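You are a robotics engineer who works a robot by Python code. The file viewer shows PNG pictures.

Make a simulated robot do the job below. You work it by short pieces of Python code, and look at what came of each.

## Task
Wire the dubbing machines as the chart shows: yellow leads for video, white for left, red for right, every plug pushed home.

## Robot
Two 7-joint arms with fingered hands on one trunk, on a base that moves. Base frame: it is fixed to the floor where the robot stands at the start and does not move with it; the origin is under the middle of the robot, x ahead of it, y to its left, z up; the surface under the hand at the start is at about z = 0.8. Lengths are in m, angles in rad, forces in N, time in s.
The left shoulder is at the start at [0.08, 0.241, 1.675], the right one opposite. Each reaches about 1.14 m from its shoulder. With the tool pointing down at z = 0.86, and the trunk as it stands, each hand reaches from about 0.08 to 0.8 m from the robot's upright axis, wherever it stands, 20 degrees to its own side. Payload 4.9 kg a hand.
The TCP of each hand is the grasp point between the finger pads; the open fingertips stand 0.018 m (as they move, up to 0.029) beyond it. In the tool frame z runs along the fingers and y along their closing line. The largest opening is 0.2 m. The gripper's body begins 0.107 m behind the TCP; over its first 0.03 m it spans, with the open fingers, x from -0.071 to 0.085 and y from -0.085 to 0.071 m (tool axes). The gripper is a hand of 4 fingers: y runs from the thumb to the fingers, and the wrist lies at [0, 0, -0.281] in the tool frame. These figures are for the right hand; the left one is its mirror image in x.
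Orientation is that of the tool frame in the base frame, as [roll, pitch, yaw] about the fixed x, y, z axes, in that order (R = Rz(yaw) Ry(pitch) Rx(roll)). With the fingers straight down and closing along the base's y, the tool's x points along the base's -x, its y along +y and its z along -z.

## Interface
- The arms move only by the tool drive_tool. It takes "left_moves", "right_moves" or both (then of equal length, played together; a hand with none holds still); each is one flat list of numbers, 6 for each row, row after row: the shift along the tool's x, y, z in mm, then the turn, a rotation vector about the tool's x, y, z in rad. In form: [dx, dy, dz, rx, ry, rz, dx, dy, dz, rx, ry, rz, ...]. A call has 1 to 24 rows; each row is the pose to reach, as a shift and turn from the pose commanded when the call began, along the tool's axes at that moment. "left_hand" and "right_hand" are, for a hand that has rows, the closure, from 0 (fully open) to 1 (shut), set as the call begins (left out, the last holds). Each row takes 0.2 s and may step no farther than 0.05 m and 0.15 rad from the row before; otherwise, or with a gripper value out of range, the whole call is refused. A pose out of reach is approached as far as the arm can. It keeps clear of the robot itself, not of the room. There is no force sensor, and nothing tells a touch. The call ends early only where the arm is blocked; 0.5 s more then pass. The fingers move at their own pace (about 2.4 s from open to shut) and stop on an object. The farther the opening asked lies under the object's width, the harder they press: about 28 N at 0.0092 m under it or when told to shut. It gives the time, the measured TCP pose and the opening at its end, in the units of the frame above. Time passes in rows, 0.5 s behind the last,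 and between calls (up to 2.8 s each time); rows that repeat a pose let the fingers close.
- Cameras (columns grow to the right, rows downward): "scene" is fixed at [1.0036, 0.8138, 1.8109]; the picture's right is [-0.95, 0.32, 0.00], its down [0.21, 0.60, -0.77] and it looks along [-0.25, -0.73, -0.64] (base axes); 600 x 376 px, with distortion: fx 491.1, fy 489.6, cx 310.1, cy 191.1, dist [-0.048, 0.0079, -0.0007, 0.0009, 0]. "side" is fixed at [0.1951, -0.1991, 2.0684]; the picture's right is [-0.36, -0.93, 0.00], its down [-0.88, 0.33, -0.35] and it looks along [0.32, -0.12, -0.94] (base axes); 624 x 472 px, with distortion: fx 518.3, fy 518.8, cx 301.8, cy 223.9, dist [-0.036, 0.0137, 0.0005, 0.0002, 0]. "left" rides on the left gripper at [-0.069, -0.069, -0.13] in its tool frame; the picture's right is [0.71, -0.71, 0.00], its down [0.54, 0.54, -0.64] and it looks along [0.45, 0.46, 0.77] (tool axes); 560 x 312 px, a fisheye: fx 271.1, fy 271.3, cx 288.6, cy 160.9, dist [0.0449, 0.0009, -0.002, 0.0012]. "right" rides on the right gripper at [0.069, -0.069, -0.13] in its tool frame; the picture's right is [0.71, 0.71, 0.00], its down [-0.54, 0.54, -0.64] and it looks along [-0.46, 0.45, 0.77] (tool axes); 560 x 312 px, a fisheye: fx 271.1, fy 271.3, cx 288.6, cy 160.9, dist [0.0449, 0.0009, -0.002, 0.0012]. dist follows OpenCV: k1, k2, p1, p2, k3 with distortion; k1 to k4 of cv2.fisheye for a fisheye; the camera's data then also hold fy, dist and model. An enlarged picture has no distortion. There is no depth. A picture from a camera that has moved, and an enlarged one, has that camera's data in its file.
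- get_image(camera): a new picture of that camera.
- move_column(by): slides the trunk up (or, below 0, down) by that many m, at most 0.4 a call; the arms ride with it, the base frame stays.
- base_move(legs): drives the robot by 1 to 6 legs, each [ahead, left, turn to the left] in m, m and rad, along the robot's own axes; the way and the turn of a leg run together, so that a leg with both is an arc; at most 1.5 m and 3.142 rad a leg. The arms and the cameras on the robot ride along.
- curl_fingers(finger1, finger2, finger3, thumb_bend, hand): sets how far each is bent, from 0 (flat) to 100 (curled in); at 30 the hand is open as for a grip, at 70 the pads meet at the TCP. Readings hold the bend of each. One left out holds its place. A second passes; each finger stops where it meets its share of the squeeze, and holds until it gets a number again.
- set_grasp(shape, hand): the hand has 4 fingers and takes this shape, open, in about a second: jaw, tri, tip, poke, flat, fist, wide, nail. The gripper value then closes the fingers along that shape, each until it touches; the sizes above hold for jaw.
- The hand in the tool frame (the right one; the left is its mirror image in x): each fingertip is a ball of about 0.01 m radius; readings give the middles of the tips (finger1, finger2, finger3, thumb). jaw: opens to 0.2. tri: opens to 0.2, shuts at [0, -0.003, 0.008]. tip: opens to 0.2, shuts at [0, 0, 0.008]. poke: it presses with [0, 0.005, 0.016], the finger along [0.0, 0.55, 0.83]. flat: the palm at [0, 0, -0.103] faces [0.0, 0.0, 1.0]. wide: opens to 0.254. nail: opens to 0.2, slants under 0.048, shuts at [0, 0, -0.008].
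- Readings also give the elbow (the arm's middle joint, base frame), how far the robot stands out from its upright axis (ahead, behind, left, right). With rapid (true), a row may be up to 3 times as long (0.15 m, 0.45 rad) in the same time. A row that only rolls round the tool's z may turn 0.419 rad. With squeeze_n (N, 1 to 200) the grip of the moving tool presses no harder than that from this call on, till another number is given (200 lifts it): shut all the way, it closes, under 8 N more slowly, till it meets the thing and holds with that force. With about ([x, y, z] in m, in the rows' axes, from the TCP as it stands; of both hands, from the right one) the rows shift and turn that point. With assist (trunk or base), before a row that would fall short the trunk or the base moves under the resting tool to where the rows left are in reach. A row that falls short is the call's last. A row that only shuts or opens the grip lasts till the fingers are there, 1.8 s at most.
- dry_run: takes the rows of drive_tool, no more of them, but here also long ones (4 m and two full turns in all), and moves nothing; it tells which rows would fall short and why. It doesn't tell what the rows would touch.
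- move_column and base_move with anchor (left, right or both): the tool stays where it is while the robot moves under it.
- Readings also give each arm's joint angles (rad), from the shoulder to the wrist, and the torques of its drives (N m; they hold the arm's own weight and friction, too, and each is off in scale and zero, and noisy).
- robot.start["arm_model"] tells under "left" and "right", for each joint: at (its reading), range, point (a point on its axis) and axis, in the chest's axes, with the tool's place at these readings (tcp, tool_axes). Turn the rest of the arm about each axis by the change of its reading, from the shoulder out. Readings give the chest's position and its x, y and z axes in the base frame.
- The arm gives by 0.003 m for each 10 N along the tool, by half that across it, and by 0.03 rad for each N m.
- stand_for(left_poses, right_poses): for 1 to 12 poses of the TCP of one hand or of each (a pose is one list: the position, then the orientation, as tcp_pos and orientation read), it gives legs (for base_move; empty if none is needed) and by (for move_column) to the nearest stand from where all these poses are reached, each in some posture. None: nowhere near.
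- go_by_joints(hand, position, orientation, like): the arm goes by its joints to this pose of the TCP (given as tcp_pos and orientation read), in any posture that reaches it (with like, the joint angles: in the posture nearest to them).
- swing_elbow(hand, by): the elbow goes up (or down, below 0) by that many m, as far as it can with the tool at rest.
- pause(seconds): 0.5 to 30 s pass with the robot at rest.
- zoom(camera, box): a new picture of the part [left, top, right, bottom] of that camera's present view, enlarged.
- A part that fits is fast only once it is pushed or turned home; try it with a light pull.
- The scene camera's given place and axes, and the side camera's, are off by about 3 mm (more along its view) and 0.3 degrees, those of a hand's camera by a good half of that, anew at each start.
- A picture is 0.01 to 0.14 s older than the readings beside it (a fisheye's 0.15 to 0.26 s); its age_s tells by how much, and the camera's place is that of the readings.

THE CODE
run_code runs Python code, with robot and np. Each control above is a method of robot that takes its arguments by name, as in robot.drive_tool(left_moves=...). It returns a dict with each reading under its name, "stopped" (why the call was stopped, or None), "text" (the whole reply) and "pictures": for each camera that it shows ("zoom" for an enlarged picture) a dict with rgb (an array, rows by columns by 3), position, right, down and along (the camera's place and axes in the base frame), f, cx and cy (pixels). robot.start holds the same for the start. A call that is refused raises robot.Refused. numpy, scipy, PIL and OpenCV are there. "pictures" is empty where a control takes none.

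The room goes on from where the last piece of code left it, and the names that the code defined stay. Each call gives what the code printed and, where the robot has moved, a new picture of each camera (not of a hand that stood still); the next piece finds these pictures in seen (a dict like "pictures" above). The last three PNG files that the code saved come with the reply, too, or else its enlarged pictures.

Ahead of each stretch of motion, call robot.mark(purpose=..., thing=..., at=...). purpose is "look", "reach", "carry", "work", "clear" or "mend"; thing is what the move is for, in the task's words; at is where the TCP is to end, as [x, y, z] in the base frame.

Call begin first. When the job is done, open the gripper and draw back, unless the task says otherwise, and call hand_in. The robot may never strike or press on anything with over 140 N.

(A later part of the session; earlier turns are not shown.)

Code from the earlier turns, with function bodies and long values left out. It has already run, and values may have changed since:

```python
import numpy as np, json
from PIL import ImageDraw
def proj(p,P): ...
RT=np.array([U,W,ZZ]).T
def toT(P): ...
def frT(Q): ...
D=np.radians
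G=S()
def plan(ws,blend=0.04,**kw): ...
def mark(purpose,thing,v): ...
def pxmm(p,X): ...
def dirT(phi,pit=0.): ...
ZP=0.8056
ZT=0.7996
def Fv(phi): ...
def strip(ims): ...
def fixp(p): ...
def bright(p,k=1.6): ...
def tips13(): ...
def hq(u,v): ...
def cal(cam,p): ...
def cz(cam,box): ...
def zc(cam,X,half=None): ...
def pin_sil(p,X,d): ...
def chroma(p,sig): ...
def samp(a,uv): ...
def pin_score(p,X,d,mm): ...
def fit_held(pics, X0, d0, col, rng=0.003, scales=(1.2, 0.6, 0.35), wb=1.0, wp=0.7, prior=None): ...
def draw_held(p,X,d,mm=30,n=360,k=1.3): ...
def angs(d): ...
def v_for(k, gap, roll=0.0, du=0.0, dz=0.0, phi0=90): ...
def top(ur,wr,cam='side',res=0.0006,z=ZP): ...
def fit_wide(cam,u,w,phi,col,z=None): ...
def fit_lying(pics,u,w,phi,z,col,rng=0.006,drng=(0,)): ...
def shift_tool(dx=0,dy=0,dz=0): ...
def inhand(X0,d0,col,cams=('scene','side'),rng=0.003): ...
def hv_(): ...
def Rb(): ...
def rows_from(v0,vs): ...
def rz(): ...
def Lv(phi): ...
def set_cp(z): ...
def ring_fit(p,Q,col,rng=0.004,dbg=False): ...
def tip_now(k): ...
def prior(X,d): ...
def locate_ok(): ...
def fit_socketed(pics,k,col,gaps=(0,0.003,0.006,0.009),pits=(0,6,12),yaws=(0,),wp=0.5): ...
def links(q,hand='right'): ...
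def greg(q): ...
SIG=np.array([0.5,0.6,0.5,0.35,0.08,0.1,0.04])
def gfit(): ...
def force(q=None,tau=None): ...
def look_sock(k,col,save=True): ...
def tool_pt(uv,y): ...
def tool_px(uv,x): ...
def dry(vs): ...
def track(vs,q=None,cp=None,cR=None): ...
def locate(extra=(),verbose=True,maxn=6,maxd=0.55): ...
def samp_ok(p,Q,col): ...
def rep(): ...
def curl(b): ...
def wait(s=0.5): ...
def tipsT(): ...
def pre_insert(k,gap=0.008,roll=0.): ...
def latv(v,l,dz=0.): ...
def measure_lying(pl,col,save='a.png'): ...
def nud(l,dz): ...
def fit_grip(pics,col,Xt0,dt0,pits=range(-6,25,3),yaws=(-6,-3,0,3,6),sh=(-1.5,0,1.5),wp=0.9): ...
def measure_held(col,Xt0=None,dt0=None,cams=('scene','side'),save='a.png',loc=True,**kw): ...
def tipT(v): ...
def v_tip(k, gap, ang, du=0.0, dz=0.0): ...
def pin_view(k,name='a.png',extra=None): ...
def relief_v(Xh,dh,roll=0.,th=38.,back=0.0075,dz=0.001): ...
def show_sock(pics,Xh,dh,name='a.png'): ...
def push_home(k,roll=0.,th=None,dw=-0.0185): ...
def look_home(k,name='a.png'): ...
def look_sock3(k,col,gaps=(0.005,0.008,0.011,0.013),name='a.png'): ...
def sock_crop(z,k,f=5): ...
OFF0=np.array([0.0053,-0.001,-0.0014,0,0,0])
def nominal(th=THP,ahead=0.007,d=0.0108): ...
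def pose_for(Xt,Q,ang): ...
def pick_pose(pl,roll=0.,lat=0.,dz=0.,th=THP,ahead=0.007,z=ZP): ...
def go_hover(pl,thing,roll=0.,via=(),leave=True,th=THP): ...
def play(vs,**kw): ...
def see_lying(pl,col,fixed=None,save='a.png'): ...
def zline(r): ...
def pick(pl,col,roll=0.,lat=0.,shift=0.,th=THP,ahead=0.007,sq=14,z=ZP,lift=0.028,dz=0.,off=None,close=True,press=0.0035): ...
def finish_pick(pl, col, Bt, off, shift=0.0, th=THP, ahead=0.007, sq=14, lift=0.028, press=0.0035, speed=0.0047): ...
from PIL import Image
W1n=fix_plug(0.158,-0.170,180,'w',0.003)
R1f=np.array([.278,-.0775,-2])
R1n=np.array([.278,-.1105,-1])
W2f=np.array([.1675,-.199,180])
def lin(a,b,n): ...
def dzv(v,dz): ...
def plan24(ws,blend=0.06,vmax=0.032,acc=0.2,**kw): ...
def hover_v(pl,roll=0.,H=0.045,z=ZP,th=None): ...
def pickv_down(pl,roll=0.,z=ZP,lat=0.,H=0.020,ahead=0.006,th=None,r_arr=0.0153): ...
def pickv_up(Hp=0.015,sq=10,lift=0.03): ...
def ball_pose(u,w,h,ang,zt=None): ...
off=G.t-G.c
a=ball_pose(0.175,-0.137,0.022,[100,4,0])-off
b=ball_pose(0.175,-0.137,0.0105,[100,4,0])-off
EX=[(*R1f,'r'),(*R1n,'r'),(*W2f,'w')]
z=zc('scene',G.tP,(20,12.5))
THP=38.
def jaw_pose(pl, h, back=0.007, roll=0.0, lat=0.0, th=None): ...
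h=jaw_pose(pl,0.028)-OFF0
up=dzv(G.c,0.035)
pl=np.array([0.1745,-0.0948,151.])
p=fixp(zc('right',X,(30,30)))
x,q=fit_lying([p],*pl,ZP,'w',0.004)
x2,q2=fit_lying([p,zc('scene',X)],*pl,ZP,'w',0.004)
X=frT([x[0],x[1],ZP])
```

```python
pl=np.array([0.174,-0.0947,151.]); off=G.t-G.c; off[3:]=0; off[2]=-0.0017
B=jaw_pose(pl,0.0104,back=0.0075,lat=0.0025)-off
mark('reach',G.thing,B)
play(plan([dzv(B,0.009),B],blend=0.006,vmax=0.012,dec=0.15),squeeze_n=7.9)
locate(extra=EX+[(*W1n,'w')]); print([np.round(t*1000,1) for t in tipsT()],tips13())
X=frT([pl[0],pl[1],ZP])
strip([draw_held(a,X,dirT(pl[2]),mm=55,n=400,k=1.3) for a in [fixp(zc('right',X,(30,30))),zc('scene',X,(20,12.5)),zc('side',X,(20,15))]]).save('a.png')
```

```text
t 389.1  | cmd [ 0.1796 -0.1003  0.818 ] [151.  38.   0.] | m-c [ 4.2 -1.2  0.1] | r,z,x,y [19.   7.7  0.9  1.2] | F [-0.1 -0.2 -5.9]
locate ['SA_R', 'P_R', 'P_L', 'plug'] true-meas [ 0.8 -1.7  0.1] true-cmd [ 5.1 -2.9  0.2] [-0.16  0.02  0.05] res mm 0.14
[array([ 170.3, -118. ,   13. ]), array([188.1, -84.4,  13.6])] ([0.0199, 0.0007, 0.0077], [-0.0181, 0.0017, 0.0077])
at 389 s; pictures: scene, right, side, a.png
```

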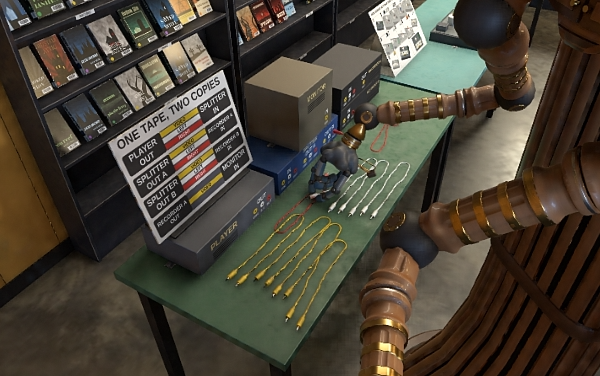

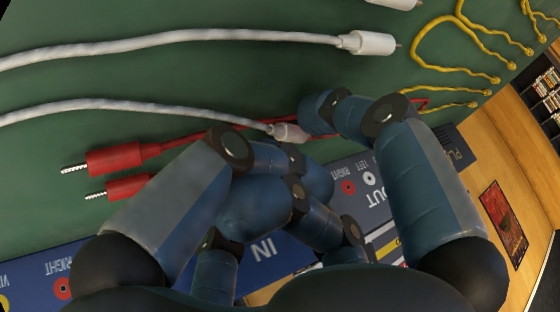

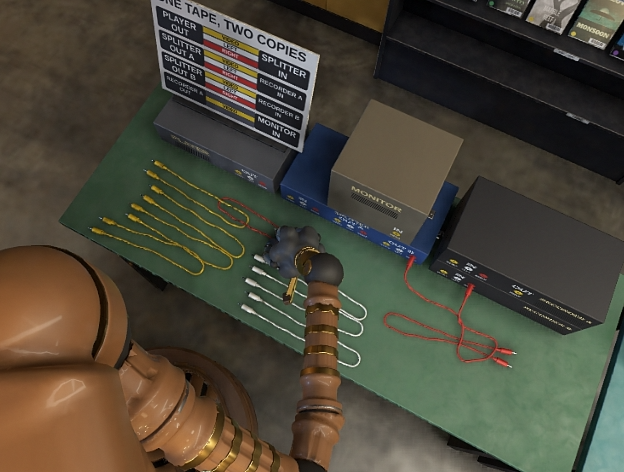

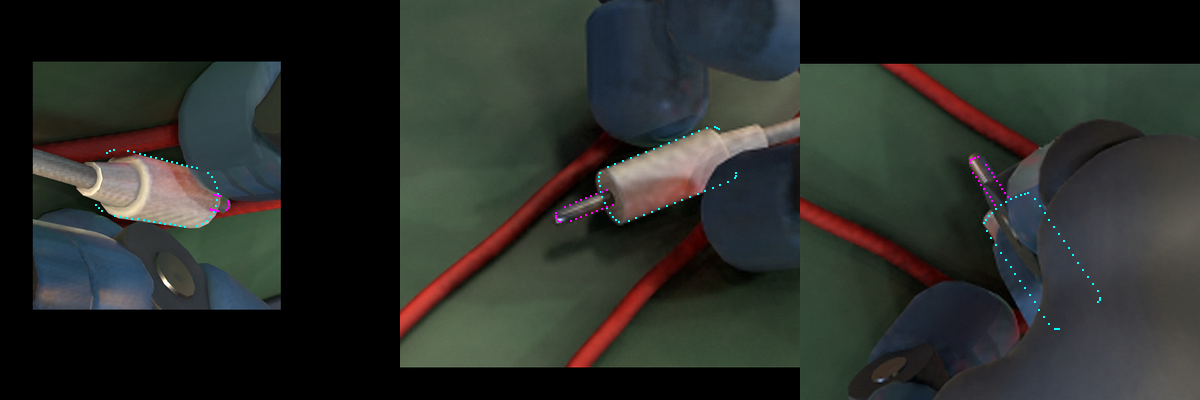

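```python
print(SIG)
def wrench(q=None,tau=None):
    q=G.r['right_joint angles'] if q is None else q; tau=G.r['right_joint torques'] if tau is None else tau
    pts,axs,Rs,P=links(q); d=np.array(tau)/(1+G.gx[28:])-greg(q)@G.gx[:28]
    J=np.c_[np.cross(axs,P-pts),axs]
    A=J/SIG[:,None]; x=np.linalg.lstsq(A,d/SIG,rcond=None)[0]; sd=np.sqrt(np.diag(np.linalg.inv(A.T@A)))
    return x[:3]@RT,x[3:]@RT,sd,d
for L in G.log[-4:]:
    F,M,sd,d=wrench(L[2],L[3]); print(L[4],np.round(F,1),'M about heading',round(M@Fv(151),3),'M lateral',round(M@Lv(151),3),'Mz',round(M[2],3),np.round(d,2))
print(np.round(sd,3))
t=tipsT()
z=zc('scene',frT(t[0]+[0,0,ZT]),(14,8.8)); s=zc('side',frT(t[0]+[0,0,ZT]),(14,10.6)); p=zc('right',frT(t[0]+[0,0,ZT]),(35,35))
strip([Image.fromarray(bright(a,1.7)['rgb']).resize((int(a['rgb'].shape[1]*380/a['rgb'].shape[0]),380)) for a in (z,s,p)]).save('a.png')
```

```text
[0.5  0.6  0.5  0.35 0.08 0.1  0.04]
384.8 [0.1 0.1 0.8] M about heading 0.031 M lateral 0.179 Mz 0.019 [-0.15 -0.39  0.19  0.19 -0.02 -0.03 -0.  ]
386.1 [0.1 0.1 0.8] M about heading 0.054 M lateral 0.093 Mz 0.066 [-0.09 -0.21  0.19  0.22  0.02 -0.01 -0.02]
387.4 [ 0.  -0.2  1.3] M about heading -0.014 M lateral 0.282 Mz -0.021 [ 0.06 -0.24  0.27  0.3  -0.04 -0.09 -0.  ]
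389.1 [ 0.   1.4 -5.9] M about heading 0.341 M lateral 0.149 Mz 0.322 [-0.35 -0.32 -1.59 -2.5  -0.56 -0.75 -0.04]
[1.296 1.504 1.027 0.358 0.324 0.307]
at 389 s; pictures: a.png
```

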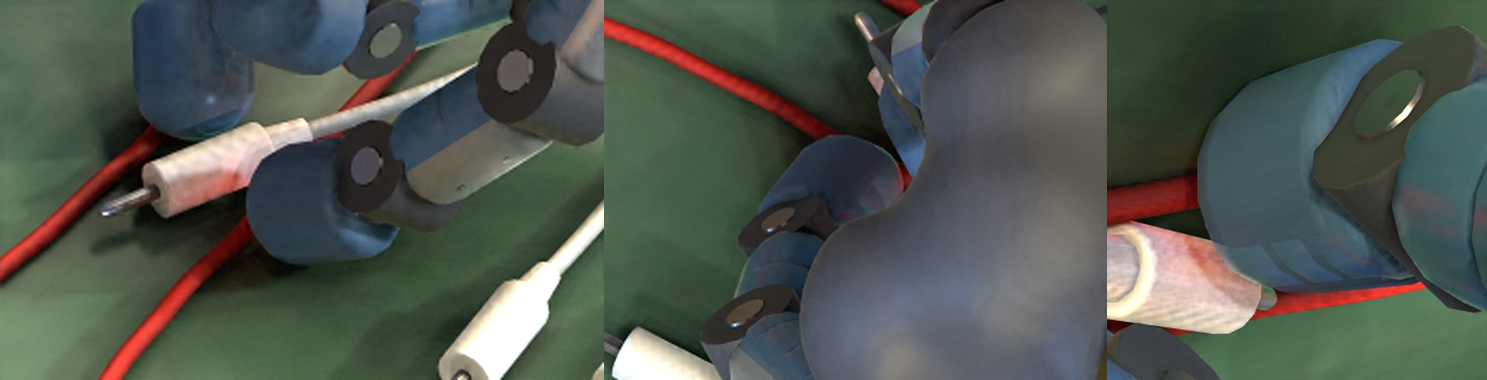

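```python
v=latv(G.c,-0.0012,0.0022); play([v]); print(tips13())
curl(70); print(tips13())
Lf=dzv(G.c,0.015); mark('carry',G.thing,Lf)
play([G.c+(Lf-G.c)*x for x in (0.15,0.45,0.8,1)]); print(tips13())
def held_nom(th,back=0.0075,d=0.006):
    dt=np.array([0,np.cos(D(th)),np.sin(D(th))]);up=np.array([0,np.sin(D(th)),-np.cos(D(th))])
    return np.array([0,0,rz()[1]])+back*dt-d*up,dt
_=measure_held('w',*held_nom(38,0.0075,0.007),cams=('scene','side'),pits=(-6,-3,0,3,6,9),yaws=(-3,0,3),sh=(-3,-1.5,0,1.5,3))
```

```text
t 389.8  | cmd [ 0.1801 -0.0993  0.8202] [151.  38.   0.] | m-c [ 4.7 -2.5 -1.8] | r,z,x,y [20.2  8.2  0.3 -0.4] | F [ 0.   0.5 -2.9]
([0.0206, -0.0003, 0.0084], [-0.0199, -0.0005, 0.0081])
curl 70 t 391.1  | cmd [ 0.1801 -0.0993  0.8202] [151.  38.   0.] | m-c [ 4.8 -1.7 -1.7] | r,z,x,y [15.6  8.4  0.8  0.4] | F [ 0.2 -1.5 -2.4]
([0.0165, 0.001, 0.0081], [-0.0148, -0.0003, 0.0088])
t 392.4  | cmd [ 0.1801 -0.0993  0.8352] [151.  38.   0.] | m-c [ 4.3 -0.6 -2.4] | r,z,x,y [15.   8.4  1.5 -1.2] | F [ 0.1 -0.2  0.8]
([0.0165, 0.001, 0.0081], [-0.0136, -0.0033, 0.0087])
locate ['SA_R', 'P_R', 'P_L'] true-meas [ 0.3 -1.4  0. ] true-cmd [ 4.6 -2.  -2.4] [-0.07 -0.18  0.05] res mm 0.12
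plug [ 0.1748 -0.098   0.8204] [152.2  -6.7] tool [ 1.9  0.5 16.1] [0.022 0.712 0.702] ahead of balls 5.8 below 5.2 [(0.0, 0.0), (0.0, 0.29), (0.02, 0.43)] [(np.float64(-0.215), [-2.3, 1.2, 0.5, -6.6, 1.2]), (np.float64(-0.214), [-2.4, 1.2, 0.6, -6.4, 0.9]), (np.float64(-0.213), [-2.3, 1.1, 0.3, -6.3, 1.8])]
at 392 s; pictures: scene, right, side, a.png
```

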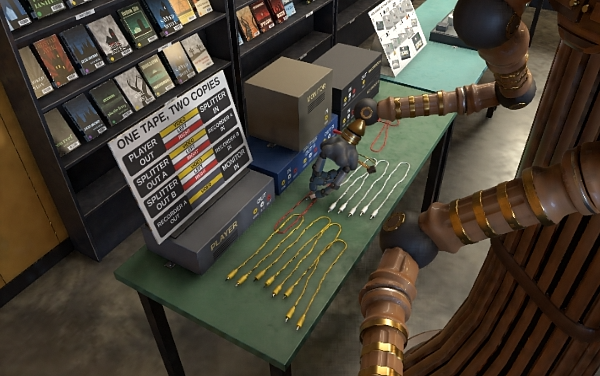

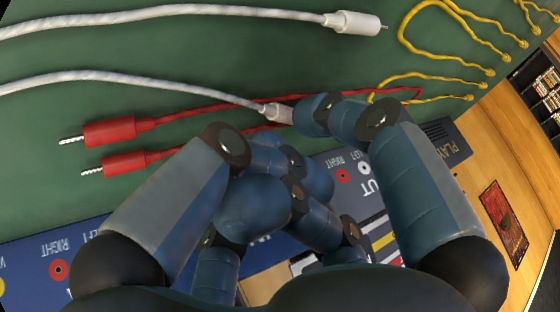

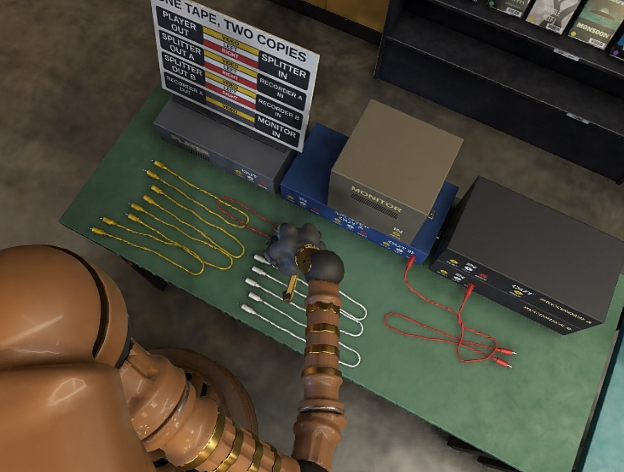

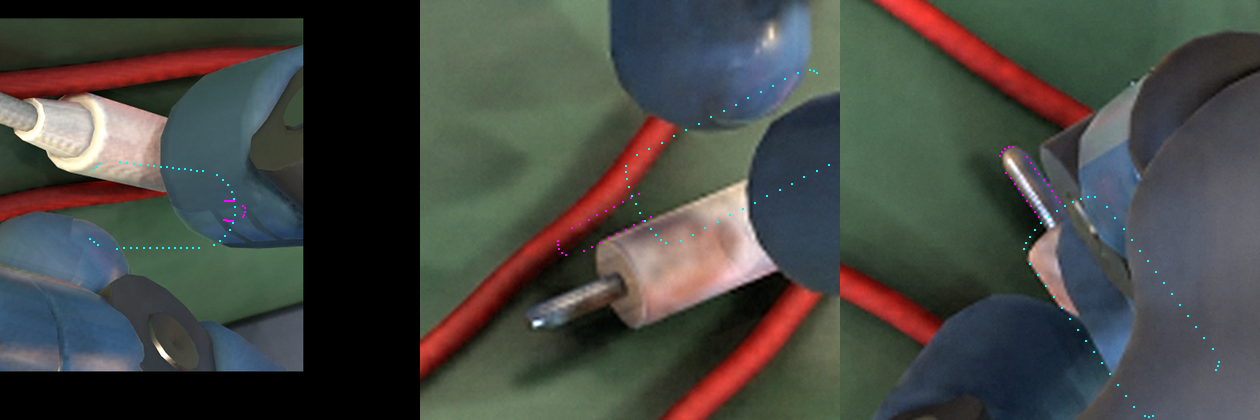

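```python
pl0=np.array([0.174,-0.0947,151.])
h=jaw_pose(pl0,0.021,back=0.0198,th=1,lat=-0.0012)-OFF0
mark('mend',G.thing,h); play(plan([h]),squeeze_n=12); print(tips13())
locate(extra=EX+[(*W1n,'w')]); print([np.round(t*1000,1) for t in tipsT()])
X=frT([pl0[0],pl0[1],ZP]); p=fixp(zc('right',X,(35,35))); z=zc('scene',X,(20,12.5))
x,q=fit_lying([p],*pl0,ZP,'w',0.004); print(x,q)
x2,q2=fit_lying([z],*pl0,ZP,'w',0.004); print(x2,q2)
X=frT([x[0],x[1],ZP])
strip([draw_held(a,X,dirT(x[2]),mm=55,n=450,k=1.3) for a in [p,z]]).save('a.png')
```

```text
t 394.7  | cmd [ 0.1867 -0.1023  0.83  ] [151.   1.   0.] | m-c [ 4.9 -0.  -1.5] | r,z,x,y [15.   8.4  1.5 -1.2] | F [ 0.1  0.1 -0.3]
([0.0165, 0.001, 0.0081], [-0.0136, -0.0033, 0.0087])
locate ['SI_L', 'SI_V', 'SA_L', 'SA_R', 'P_R', 'SB_V', 'plug'] true-meas [-1.1 -1.9 -1.2] true-cmd [ 3.7 -1.9 -2.7] [ 0.28  0.37 -0.04] res mm 0.35
[array([ 181.5, -118.1,   19.6]), array([199.7, -93.8,  18.9])]
[  0.1726  -0.0946 151.6544] 0.3607708811759949
[  0.1741  -0.0956 152.7622] 0.19883765280246735
at 395 s; pictures: scene, right, side, a.png
```

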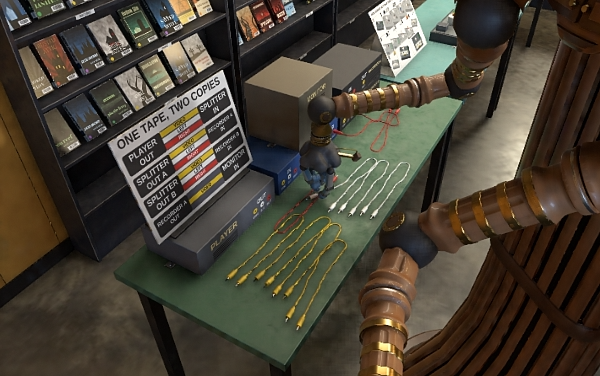

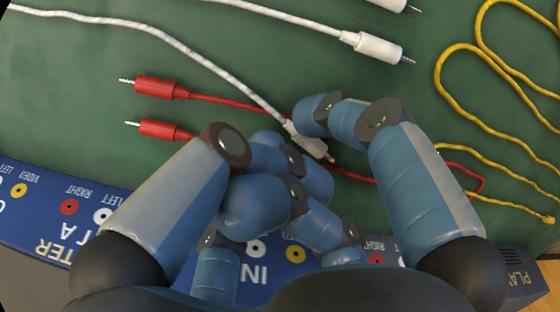

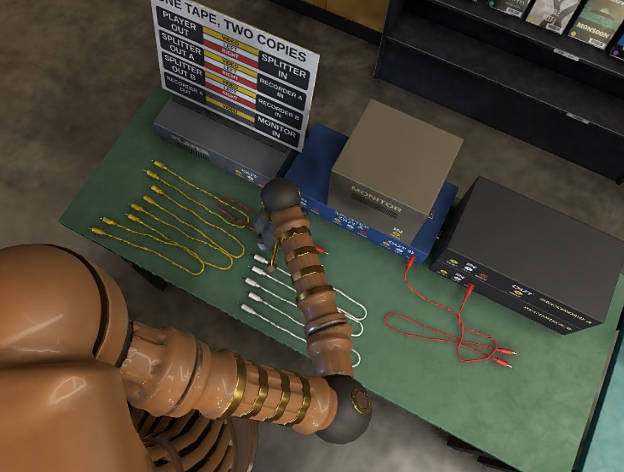

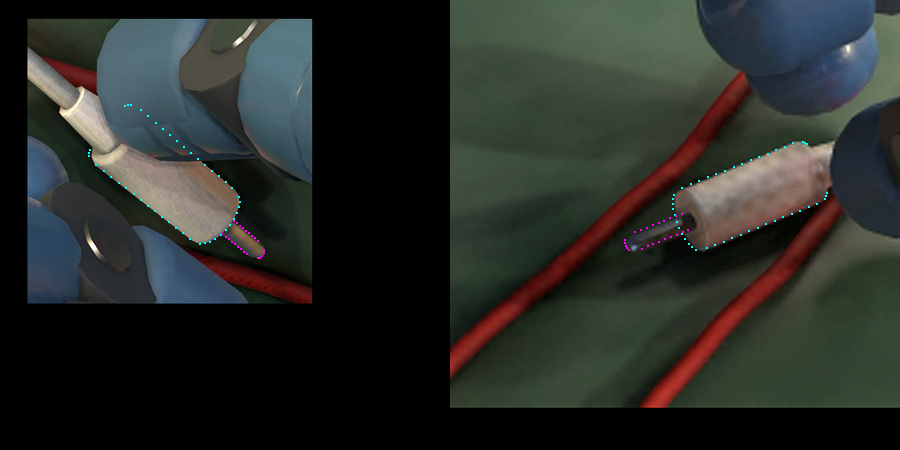

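```python
def balls_img(p,extra=(),k=1.5,n=520,mm=60):
    Cc=G.tP+G.tR@np.array([0,0,rz()[1]]); u,v=proj(p,Cc)[0]; s_=pxmm(p,Cc); h=s_*mm/2; box=[int(u-h),int(v-h),int(u-h)+int(2*h),int(v-h)+int(2*h)]; s=n/int(2*h)
    I=Image.fromarray(bright(p,k)['rgb']).crop(box).resize((n,n),Image.LANCZOS); dr=ImageDraw.Draw(I)
    for t,c in [(t,'yellow') for t in tips13()]+[(t,'red') for t in extra]:
        X=G.tP+G.tR@np.array(t); vd=X-p['position']; vd/=np.linalg.norm(vd); e1=np.cross(vd,[0,0,1]); e1/=np.linalg.norm(e1); e2=np.cross(vd,e1)
        for a,b in proj(p,np.array([X+0.01*(e1*np.cos(x)+e2*np.sin(x)) for x in np.linspace(0,2*np.pi,40)])):
            a=(a-box[0]+.5)*s; b=(b-box[1]+.5)*s; dr.rectangle([a-1,b-1,a+.5,b+.5],fill=c)
    return I
Cc=G.tP+G.tR@np.array([0,0,0.008])
strip([balls_img(p_,extra=[(-0.0136,0,0.0087)]) for p_ in (fixp(zc('right',Cc,(60,60))),zc('scene',Cc,(24,15)))]).save('a.png')
```

```text
at 395 s; pictures: a.png
```

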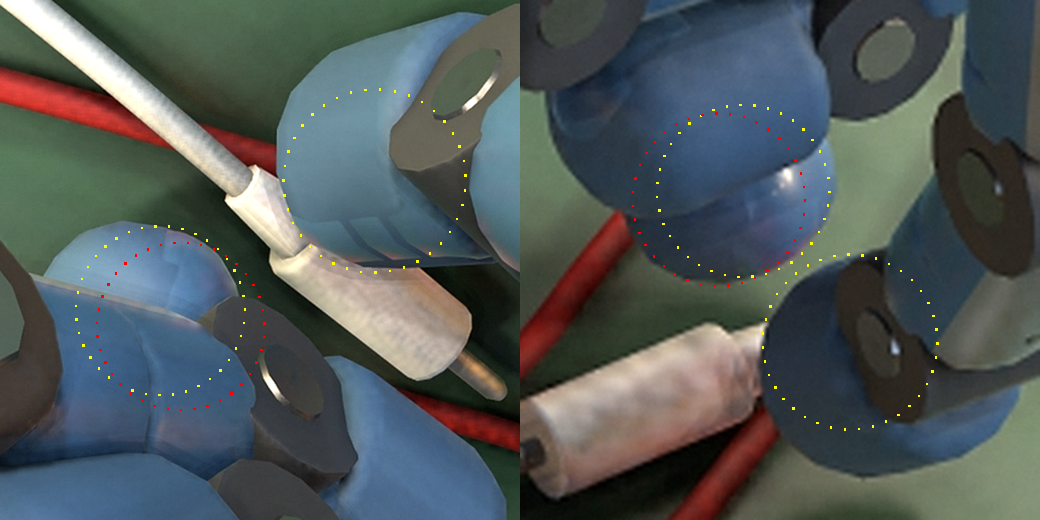

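```python
pl=np.array([0.173,-0.095,152.]); off=G.t-G.c; off[3:]=0
Q=np.array([pl[0],pl[1],ZT+0.0108])-Fv(pl[2])*0.0198
B=pose_for(np.array([0.0013,-0.0005,0.0083]),Q,[pl[2],0.5,0])-off
mark('reach',G.thing,B)
play([G.c+(B-G.c)*np.array([1,1,s,1,1,1]) for s in (0.35,0.7,0.92,1)])
locate(extra=EX+[(*W1n,'w')]); print([np.round(t*1000,1) for t in tipsT()],tips13())
Cc=G.tP+G.tR@np.array([0,0,0.008])
strip([balls_img(p_,n=420) for p_ in (fixp(zc('right',Cc,(60,60))),zc('scene',Cc,(24,15)))]).save('a.png')
```

```text
t 396.0  | cmd [ 0.187  -0.1011  0.8214] [152.    0.5   0. ] | m-c [ 3.4 -0.5 -0.5] | r,z,x,y [14.6  7.9  1.9 -1.8] | F [ 0.2 -0.6 -2.4]
locate ['SI_L', 'SI_V', 'SA_L', 'SA_R', 'plug'] true-meas [ 0.4 -1.5 -0.8] true-cmd [ 3.8 -2.  -1.3] [0.22 0.   0.  ] res mm 0.21
[array([ 182.2, -117.2,   12.4]), array([200.7, -94. ,  12.6])] ([0.0165, 0.001, 0.0081], [-0.0127, -0.0046, 0.0078])
at 396 s; pictures: scene, right, side, a.png
```

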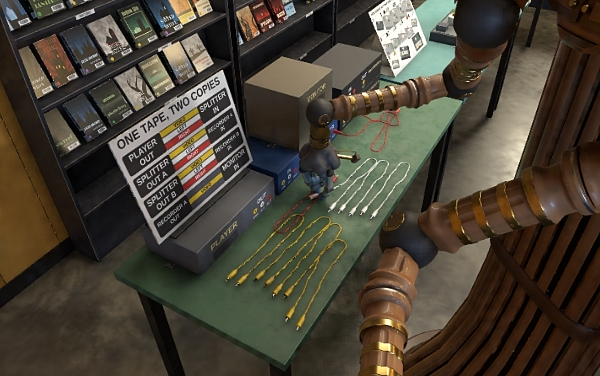

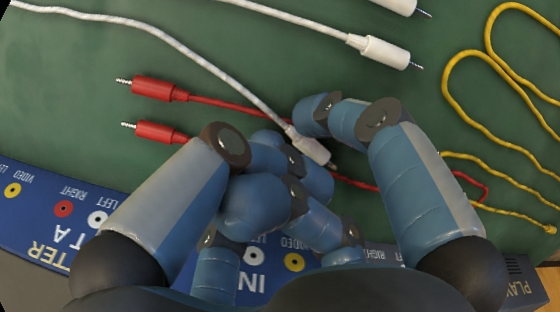

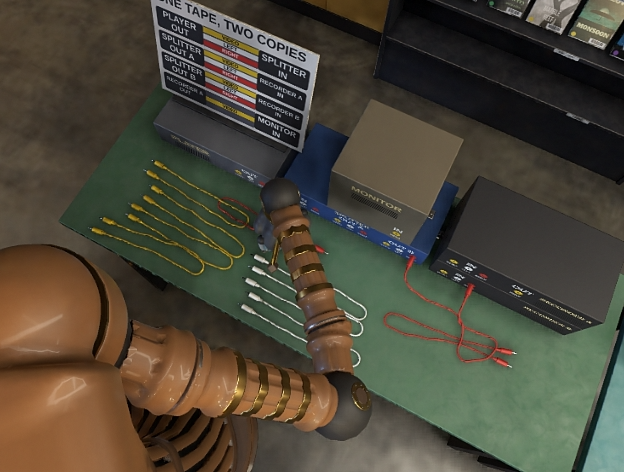

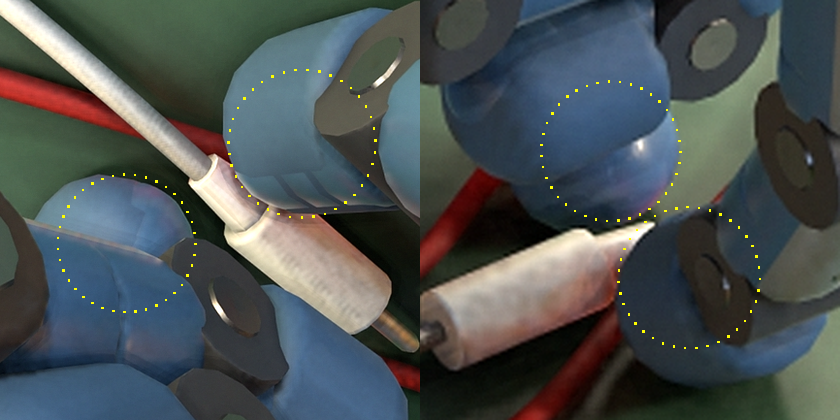

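```python
play([dzv(G.c,0.0006)]); curl(70); print(tips13())
Lf=dzv(G.c,0.018); mark('carry',G.thing,Lf)
play([G.c+(Lf-G.c)*x for x in (0.15,0.45,0.8,1)]); print(tips13())
_=measure_held('w',*held_nom(0.5,0.0198,0.005),cams=('scene',),pits=(-12,-8,-4,0,4,8),yaws=(-4,0,4),sh=(-3,-1.5,0,1.5,3))
```

```text
t 396.7  | cmd [ 0.187  -0.1011  0.822 ] [152.    0.5   0. ] | m-c [ 3.6 -0.4 -1.1] | r,z,x,y [12.5  7.8  2.3 -3.8] | F [ 0.5 -0.2  0.4]
curl 70 t 398.0  | cmd [ 0.187  -0.1011  0.822 ] [152.    0.5   0. ] | m-c [ 3.6 -0.3 -0.8] | r,z,x,y [10.1  8.5 -1.2 -0.8] | F [ 0.3  0.1 -1.6]
([0.009, -0.0001, 0.0084], [-0.0113, -0.0015, 0.0087])
t 399.6  | cmd [ 0.187  -0.1011  0.84  ] [152.    0.5   0. ] | m-c [ 3.2 -0.9 -1.7] | r,z,x,y [ 9.4  7.9 -0.5 -0.2] | F [ 0.1  0.1 -0.5]
([0.009, -0.0001, 0.0084], [-0.0099, -0.0004, 0.0075])
locate ['SI_L', 'SI_V', 'SA_L', 'SA_R', 'P_R', 'SB_V'] true-meas [ 0.8 -0.1  0.1] true-cmd [ 4.1 -1.  -1.6] [0.23 0.01 0.  ] res mm 0.07
plug [ 0.1725 -0.0916  0.8249] [145.2 -31.5] tool [-0.6 21.2 13.8] [-0.104  0.842  0.529] ahead of balls 21.0 below 6.3 [(0.04, 0.21), (-0.01, 0.35)] [(np.float64(-0.175), [1.4, -0.6, -0.1, -31.7, -6.0]), (np.float64(-0.165), [0.2, 0.1, -0.1, -29.8, -4.3]), (np.float64(-0.141), [-1.2, 4.1, 0.3, -35.3, -3.1])]
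at 400 s; pictures: scene, right, side, a.png
```

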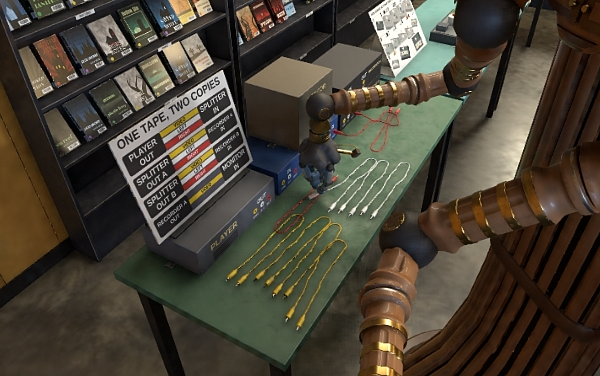

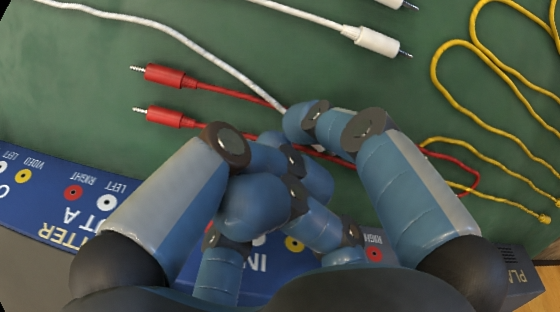

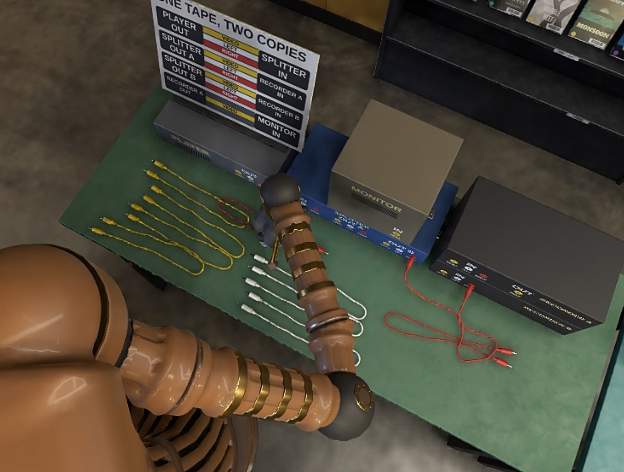

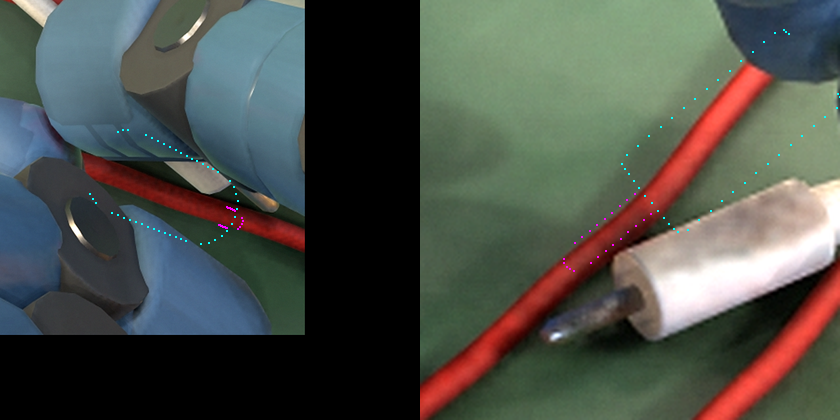

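```python
off=G.t-G.c; off[3:]=0; off[2]=-0.002
a=ball_pose(0.178,-0.138,0.022,[152,0,0],0.008)-off; b=ball_pose(0.178,-0.138,0.0108,[152,0,0],0.008)-off
mark('look','table height beside the white plug',b)
play(plan([a,b],blend=0.01,dec=0.08))
locate(extra=EX); print([np.round(t*1000,1) for t in tipsT()],tips13())
if force()[2]>-2:
    play([dzv(G.c,-0.002)]); locate(extra=EX); print([np.round(t*1000,1) for t in tipsT()],tips13())
Cc=G.tP+G.tR@np.array([0,0,0.008])
strip([balls_img(p_,n=420) for p_ in (fixp(zc('right',Cc,(60,60))),zc('scene',Cc,(24,15)))]).save('a.png')
```

```text
t 401.3  | cmd [ 0.1739 -0.137   0.8204] [152.   0.   0.] | m-c [ 4.3 -1.2 -0.7] | r,z,x,y [ 8.9  8.2  0.1 -0. ] | F [ 0.4 -0.  -2.4]
locate ['SI_R', 'SI_V', 'SA_L', 'SA_R', 'SB_V', 'plug', 'plug'] true-meas [-0.  -1.5 -0.3] true-cmd [ 4.3 -2.7 -1. ] [ 0.27 -0.21 -0.21] res mm 0.33
[array([ 174.2, -147.7,   11.4]), array([ 182.4, -131.9,   11.8])] ([0.009, -0.0001, 0.0084], [-0.0088, 0.0, 0.008])
at 401 s; pictures: scene, right, side, a.png
```

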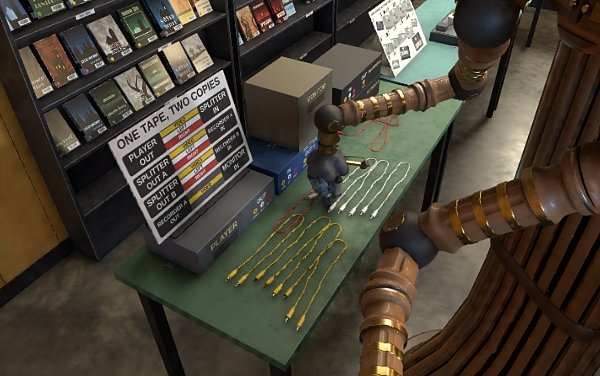

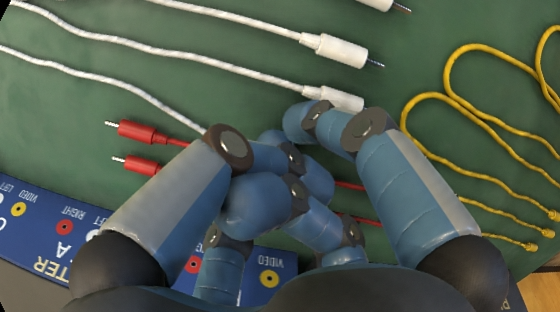

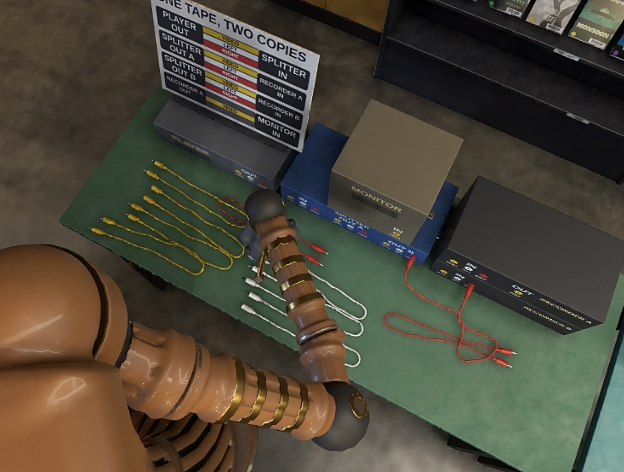

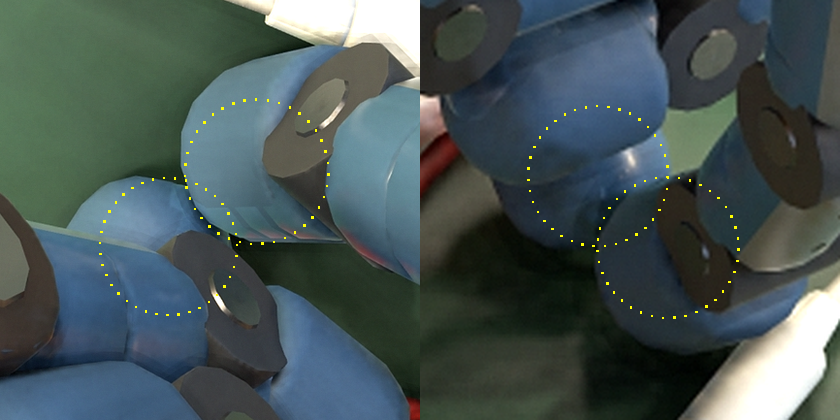

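```python
THP=42.
pl=np.array([0.173,-0.095,152.])
h=jaw_pose(pl,0.027,back=0.008,lat=0.002)-np.r_[0.0043,-0.002,-0.0017,0,0,0]
up=dzv(G.c,0.018); up[4]=8
mark('mend',G.thing,h); play(plan([up,h],blend=0.02),squeeze_n=14)
curl(66.5)
locate(extra=EX+[(*W1n,'w')]); print([np.round(t*1000,1) for t in tipsT()],tips13())
X=frT([pl[0],pl[1],ZP]); p=fixp(zc('right',X,(30,30))); z=zc('scene',X,(20,12.5)); sd=zc('side',X,(20,15))
x,q=fit_lying([p],*pl,ZP,'w',0.004); print(x,q)
x2,q2=fit_lying([p,z],*pl,ZP,'w',0.004); print(x2,q2)
X=frT([x2[0],x2[1],ZP])
strip([draw_held(a,X,dirT(x2[2]),mm=55,n=400,k=1.3) for a in [p,z,sd]]).save('a.png')
```

```text
t 403.4  | cmd [ 0.1796 -0.101   0.8342] [152.  42.   0.] | m-c [ 3.6 -1.9 -1.5] | r,z,x,y [10.   8.3 -0.1  0.4] | F [ 0.5 -0.1  0.8]
curl 66.5 t 404.7  | cmd [ 0.1796 -0.101   0.8342] [152.  42.   0.] | m-c [ 3.6 -1.9 -1.5] | r,z,x,y [20.5  9.3 -0.8  0. ] | F [ 0.4 -0.2  0.7]
locate ['SA_R', 'P_R', 'P_L', 'plug', 'plug'] true-meas [ 0.9 -0.  -0.4] true-cmd [ 4.6 -2.  -2. ] [ 0.36  0.12 -0.37] res mm 0.82
[array([ 169.8, -117.7,   26.2]), array([188.1, -80.9,  25.4])] ([0.0197, 0.0001, 0.0086], [-0.0214, 0.0, 0.01])
[  0.1719  -0.0923 153.3659] 0.3514443635940552
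[  0.1705  -0.0918 153.0682] 0.27889060974121094
at 405 s; pictures: scene, right, side, a.png
```

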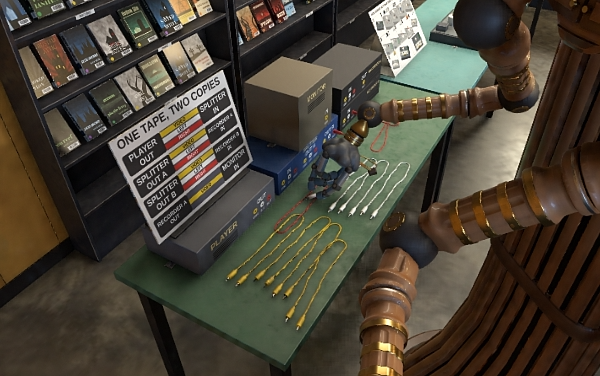

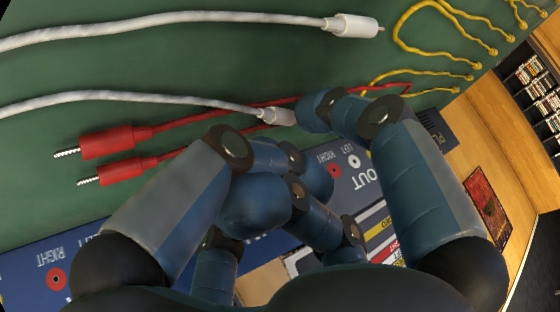

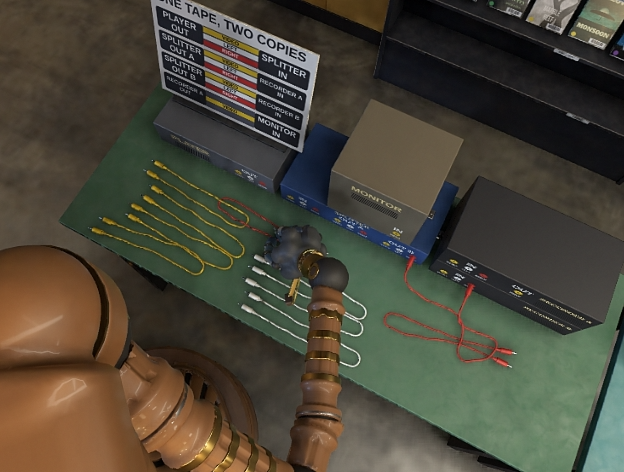

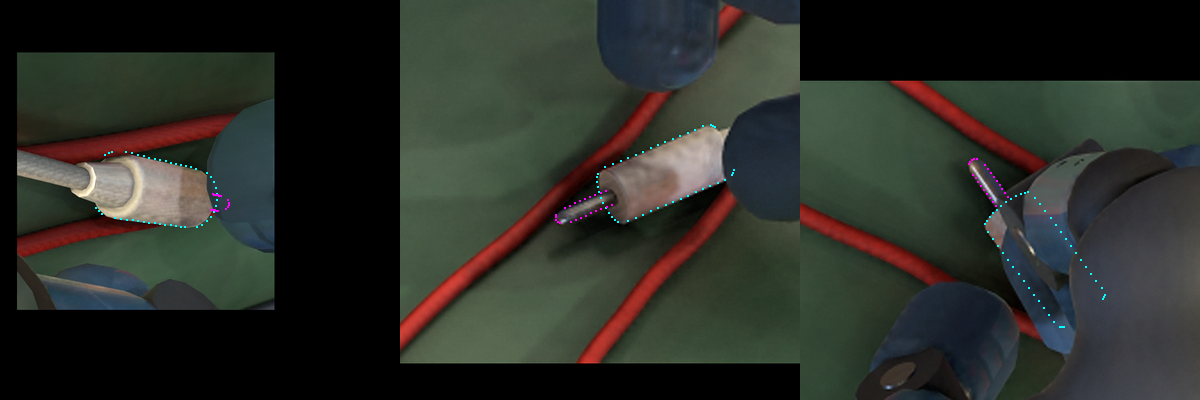

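```python
pl=np.array([0.1708,-0.0918,153.]); off=G.t-G.c; off[3:]=0
def jp(h,lat,dphi=0):
    v=jaw_pose(pl,h+0.0002,back=0.007,lat=lat)-off; v[3]+=dphi; return v
P1,P2,P3=jp(0.0185,0.0045,-1),jp(0.0155,0.009,-3),jp(0.0137,0.0105,-4)
mark('reach',G.thing,P3)
play([(G.c+P1)/2,P1,(P1+P2)/2,P2,P3,P3],squeeze_n=12)
locate(extra=EX); print([np.round(t*1000,1) for t in tipsT()],tips13())
X=frT([pl[0],pl[1],ZP]+Lv(pl[2])*0.004); p=fixp(zc('right',X,(30,30))); z=zc('scene',X,(20,12.5)); sd=zc('side',X,(20,15))
x2,q2=fit_lying([p,z],*toT(X)[:2],149,ZP,'w',0.005); print(x2,q2)
X=frT([x2[0],x2[1],ZP]); print('plug in tool',np.round(G.tR.T@(X-G.tP)*1000,1))
strip([draw_held(a,X,dirT(x2[2]),mm=55,n=400,k=1.3) for a in [p,z,sd]]).save('a.png')
```

```text
t 406.1  | cmd [ 0.1725 -0.1048  0.8214] [149.  42.   0.] | m-c [ 5.9 -1.8 -1.4] | r,z,x,y [19.7  8.7 -0.2 -0.2] | F [ 0.2 -0.6  0.6]
locate ['SA_R', 'P_R', 'P_L', 'plug'] true-meas [-0.7 -1.4 -0.5] true-cmd [ 5.1 -3.1 -1.9] [0.34 0.01 0.04] res mm 0.21
[array([ 163.1, -122. ,   13.3]), array([182.4, -87.7,  13.3])] ([0.0195, -0.0005, 0.0084], [-0.0199, 0.0002, 0.009])
[  0.1683  -0.097  156.3275] 0.2802945375442505
plug in tool [-4.7  0.8 19.4]
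at 406 s; pictures: scene, right, side, a.png
```

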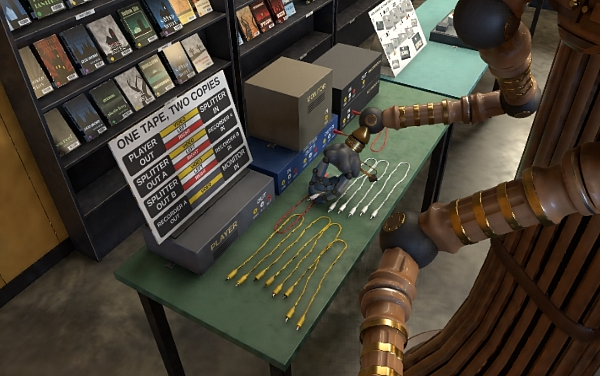

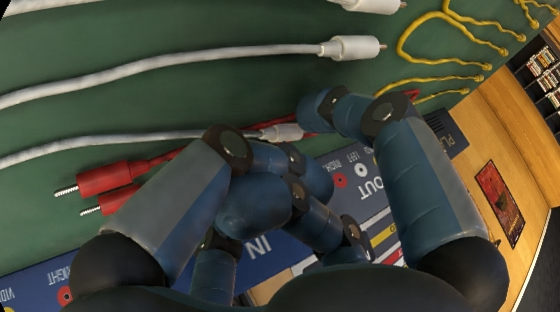

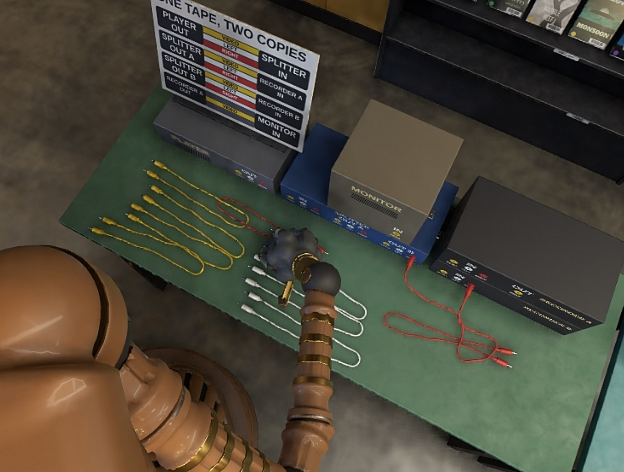

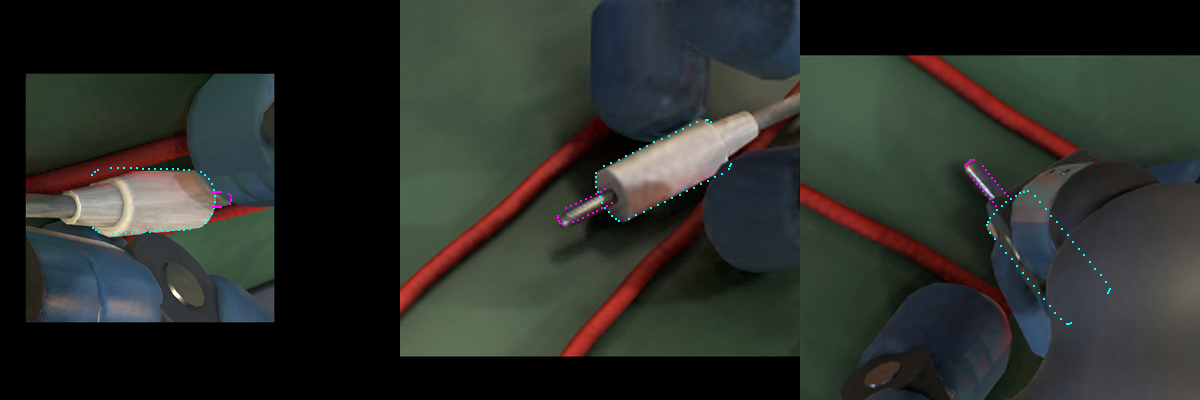

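```python
curl(71); print(tips13())
Pz=dzv(G.c,-0.001); Lf=dzv(G.c,0.025); mark('carry',G.thing,Lf)
play([Pz,Pz]+[Pz+(Lf-Pz)*x for x in (0.1,0.3,0.55,0.8,1)]); print(tips13())
_=measure_held('w',*held_nom(42,0.007,0.0065),cams=('scene','side'),pits=(-6,-3,0,3,6,9),yaws=(-4,0,4,8),sh=(-3,-1.5,0,1.5,3))
```

```text
curl 71 t 407.4  | cmd [ 0.1725 -0.1048  0.8214] [149.  42.   0.] | m-c [ 5.7 -1.8 -1.2] | r,z,x,y [13.1  9.  -0.2  0. ] | F [ 0.4 -0.4  0.5]
([0.0129, 0.0002, 0.0086], [-0.0133, -0.0002, 0.0093])
t 409.4  | cmd [ 0.1725 -0.1048  0.8464] [149.  42.   0.] | m-c [ 5.5 -2.1 -1.7] | r,z,x,y [ 8.   7.2  0.8 -0.9] | F [ 0.2 -0.5  0.7]
([0.0089, -0.0006, 0.007], [-0.0072, -0.0013, 0.0073])
locate ['SA_R', 'P_R'] true-meas [-0.6 -1.  -0.4] true-cmd [ 4.9 -3.1 -2.2] [ 0.41 -0.11  0.07] res mm 0.12
plug [ 0.1706 -0.1045  0.8329] [147.9  -7.5] tool [ 0.5 -2.  13.5] [-0.027  0.651  0.759] ahead of balls 3.5 below 5.6 [(-0.0, 0.15), (0.0, 0.14), (0.0, 0.13)] [(np.float64(-0.071), [-4.2, 0.5, -0.4, -7.4, -1.5]), (np.float64(-0.067), [-3.9, -0.9, -0.2, -4.6, -2.1]), (np.float64(-0.067), [-1.4, -0.9, -0.0, -7.1, -1.6])]
at 409 s; pictures: scene, right, side, a.png
```

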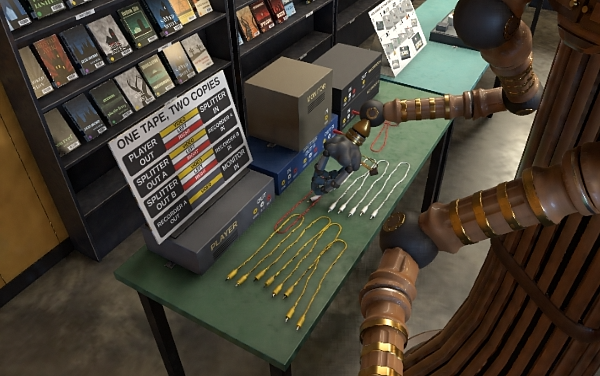

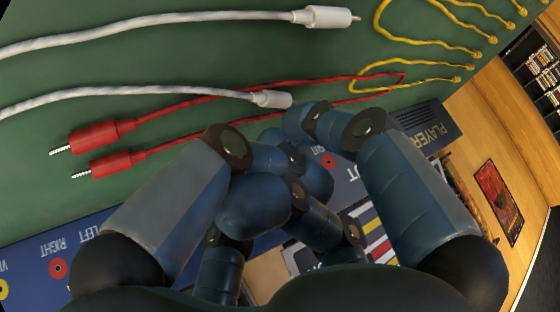

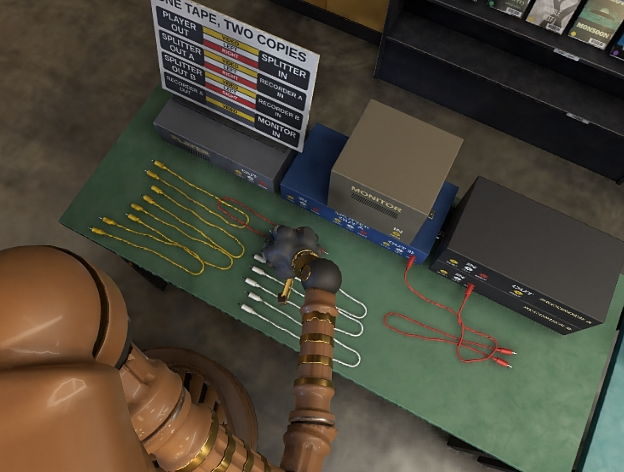

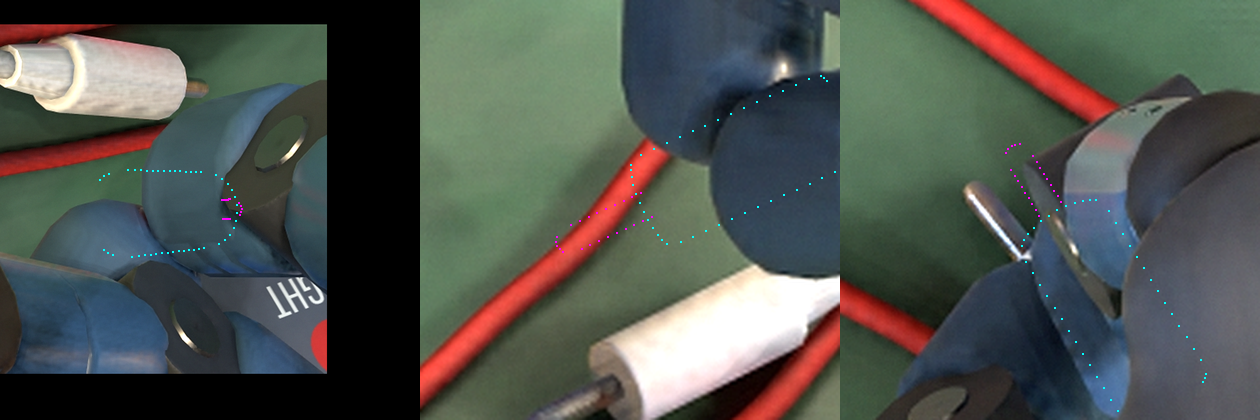

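```python
THV=1.
pl=np.array([0.1675,-0.099,154.])
h=hover_v(pl,0,H=0.046,z=ZP)-np.r_[0.0045,-0.002,-0.002,0,0,0]
mark('mend',G.thing,h)
a=dzv(G.c,0.006); play([a],squeeze_n=200); curl(45)
play(plan([h]))
locate(extra=EX+[(*W1n,'w')]); print(tips13())
X=frT([pl[0],pl[1],ZP]); p=fixp(zc('right',X,(30,30))); z=zc('scene',X,(20,12.5))
x,q=fit_lying([p],*pl,ZP+0.0005,'w',0.006); print(x,q)
x2,q2=fit_lying([p,z],*pl,ZP+0.0005,'w',0.006); print(x2,q2)
Xh,dh,q3=fit_held([p,z],frT([x[0],x[1],ZP+0.0005]),dirT(x[2]),'w',rng=0.001); print(np.round(toT(Xh),4),angs(dh),q3)
strip([draw_held(a,Xh,dh,mm=60,n=480,k=1.3) for a in [p,z]]).save('a.png')
```

```text
t 410.1  | cmd [ 0.1725 -0.1048  0.8524] [149.  42.   0.] | m-c [ 4.8 -0.8 -1.4] | r,z,x,y [ 8.   7.2  0.8 -0.9] | F [-0.1 -0.2  0.4]
curl 45 t 411.4  | cmd [ 0.1725 -0.1048  0.8524] [149.  42.   0.] | m-c [ 4.7 -0.7 -1.4] | r,z,x,y [30.6  5.8  0.6 -0.5] | F [ 0.4 -0.4  0.7]
t 413.6  | cmd [ 0.1682 -0.0996  0.8383] [154.   1.   0.] | m-c [ 4.3 -1.9 -1.4] | r,z,x,y [72.6  7.8 -0.6  0.3] | F [ 0.4  0.3 -0.2]
locate ['SI_L', 'SI_V', 'SA_V', 'SA_L', 'SA_R', 'P_L', 'plug', 'plug'] true-meas [-0.2 -0.5  0. ] true-cmd [ 4.1 -2.3 -1.4] [-0.19  0.2   0.13] res mm 0.59
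([0.0719, -0.0002, 0.0082], [-0.0732, 0.0008, 0.0073])
[  0.1642  -0.1012 156.5408] 0.7782741189002991
[  0.1642  -0.1013 156.6777] 0.600737452507019
[ 0.1641 -0.1011  0.8059] [156.2  -1.1] [(np.float32(0.79), np.float32(0.52)), (np.float32(0.42), np.float32(0.11))]
at 414 s; pictures: scene, right, side, a.png
```

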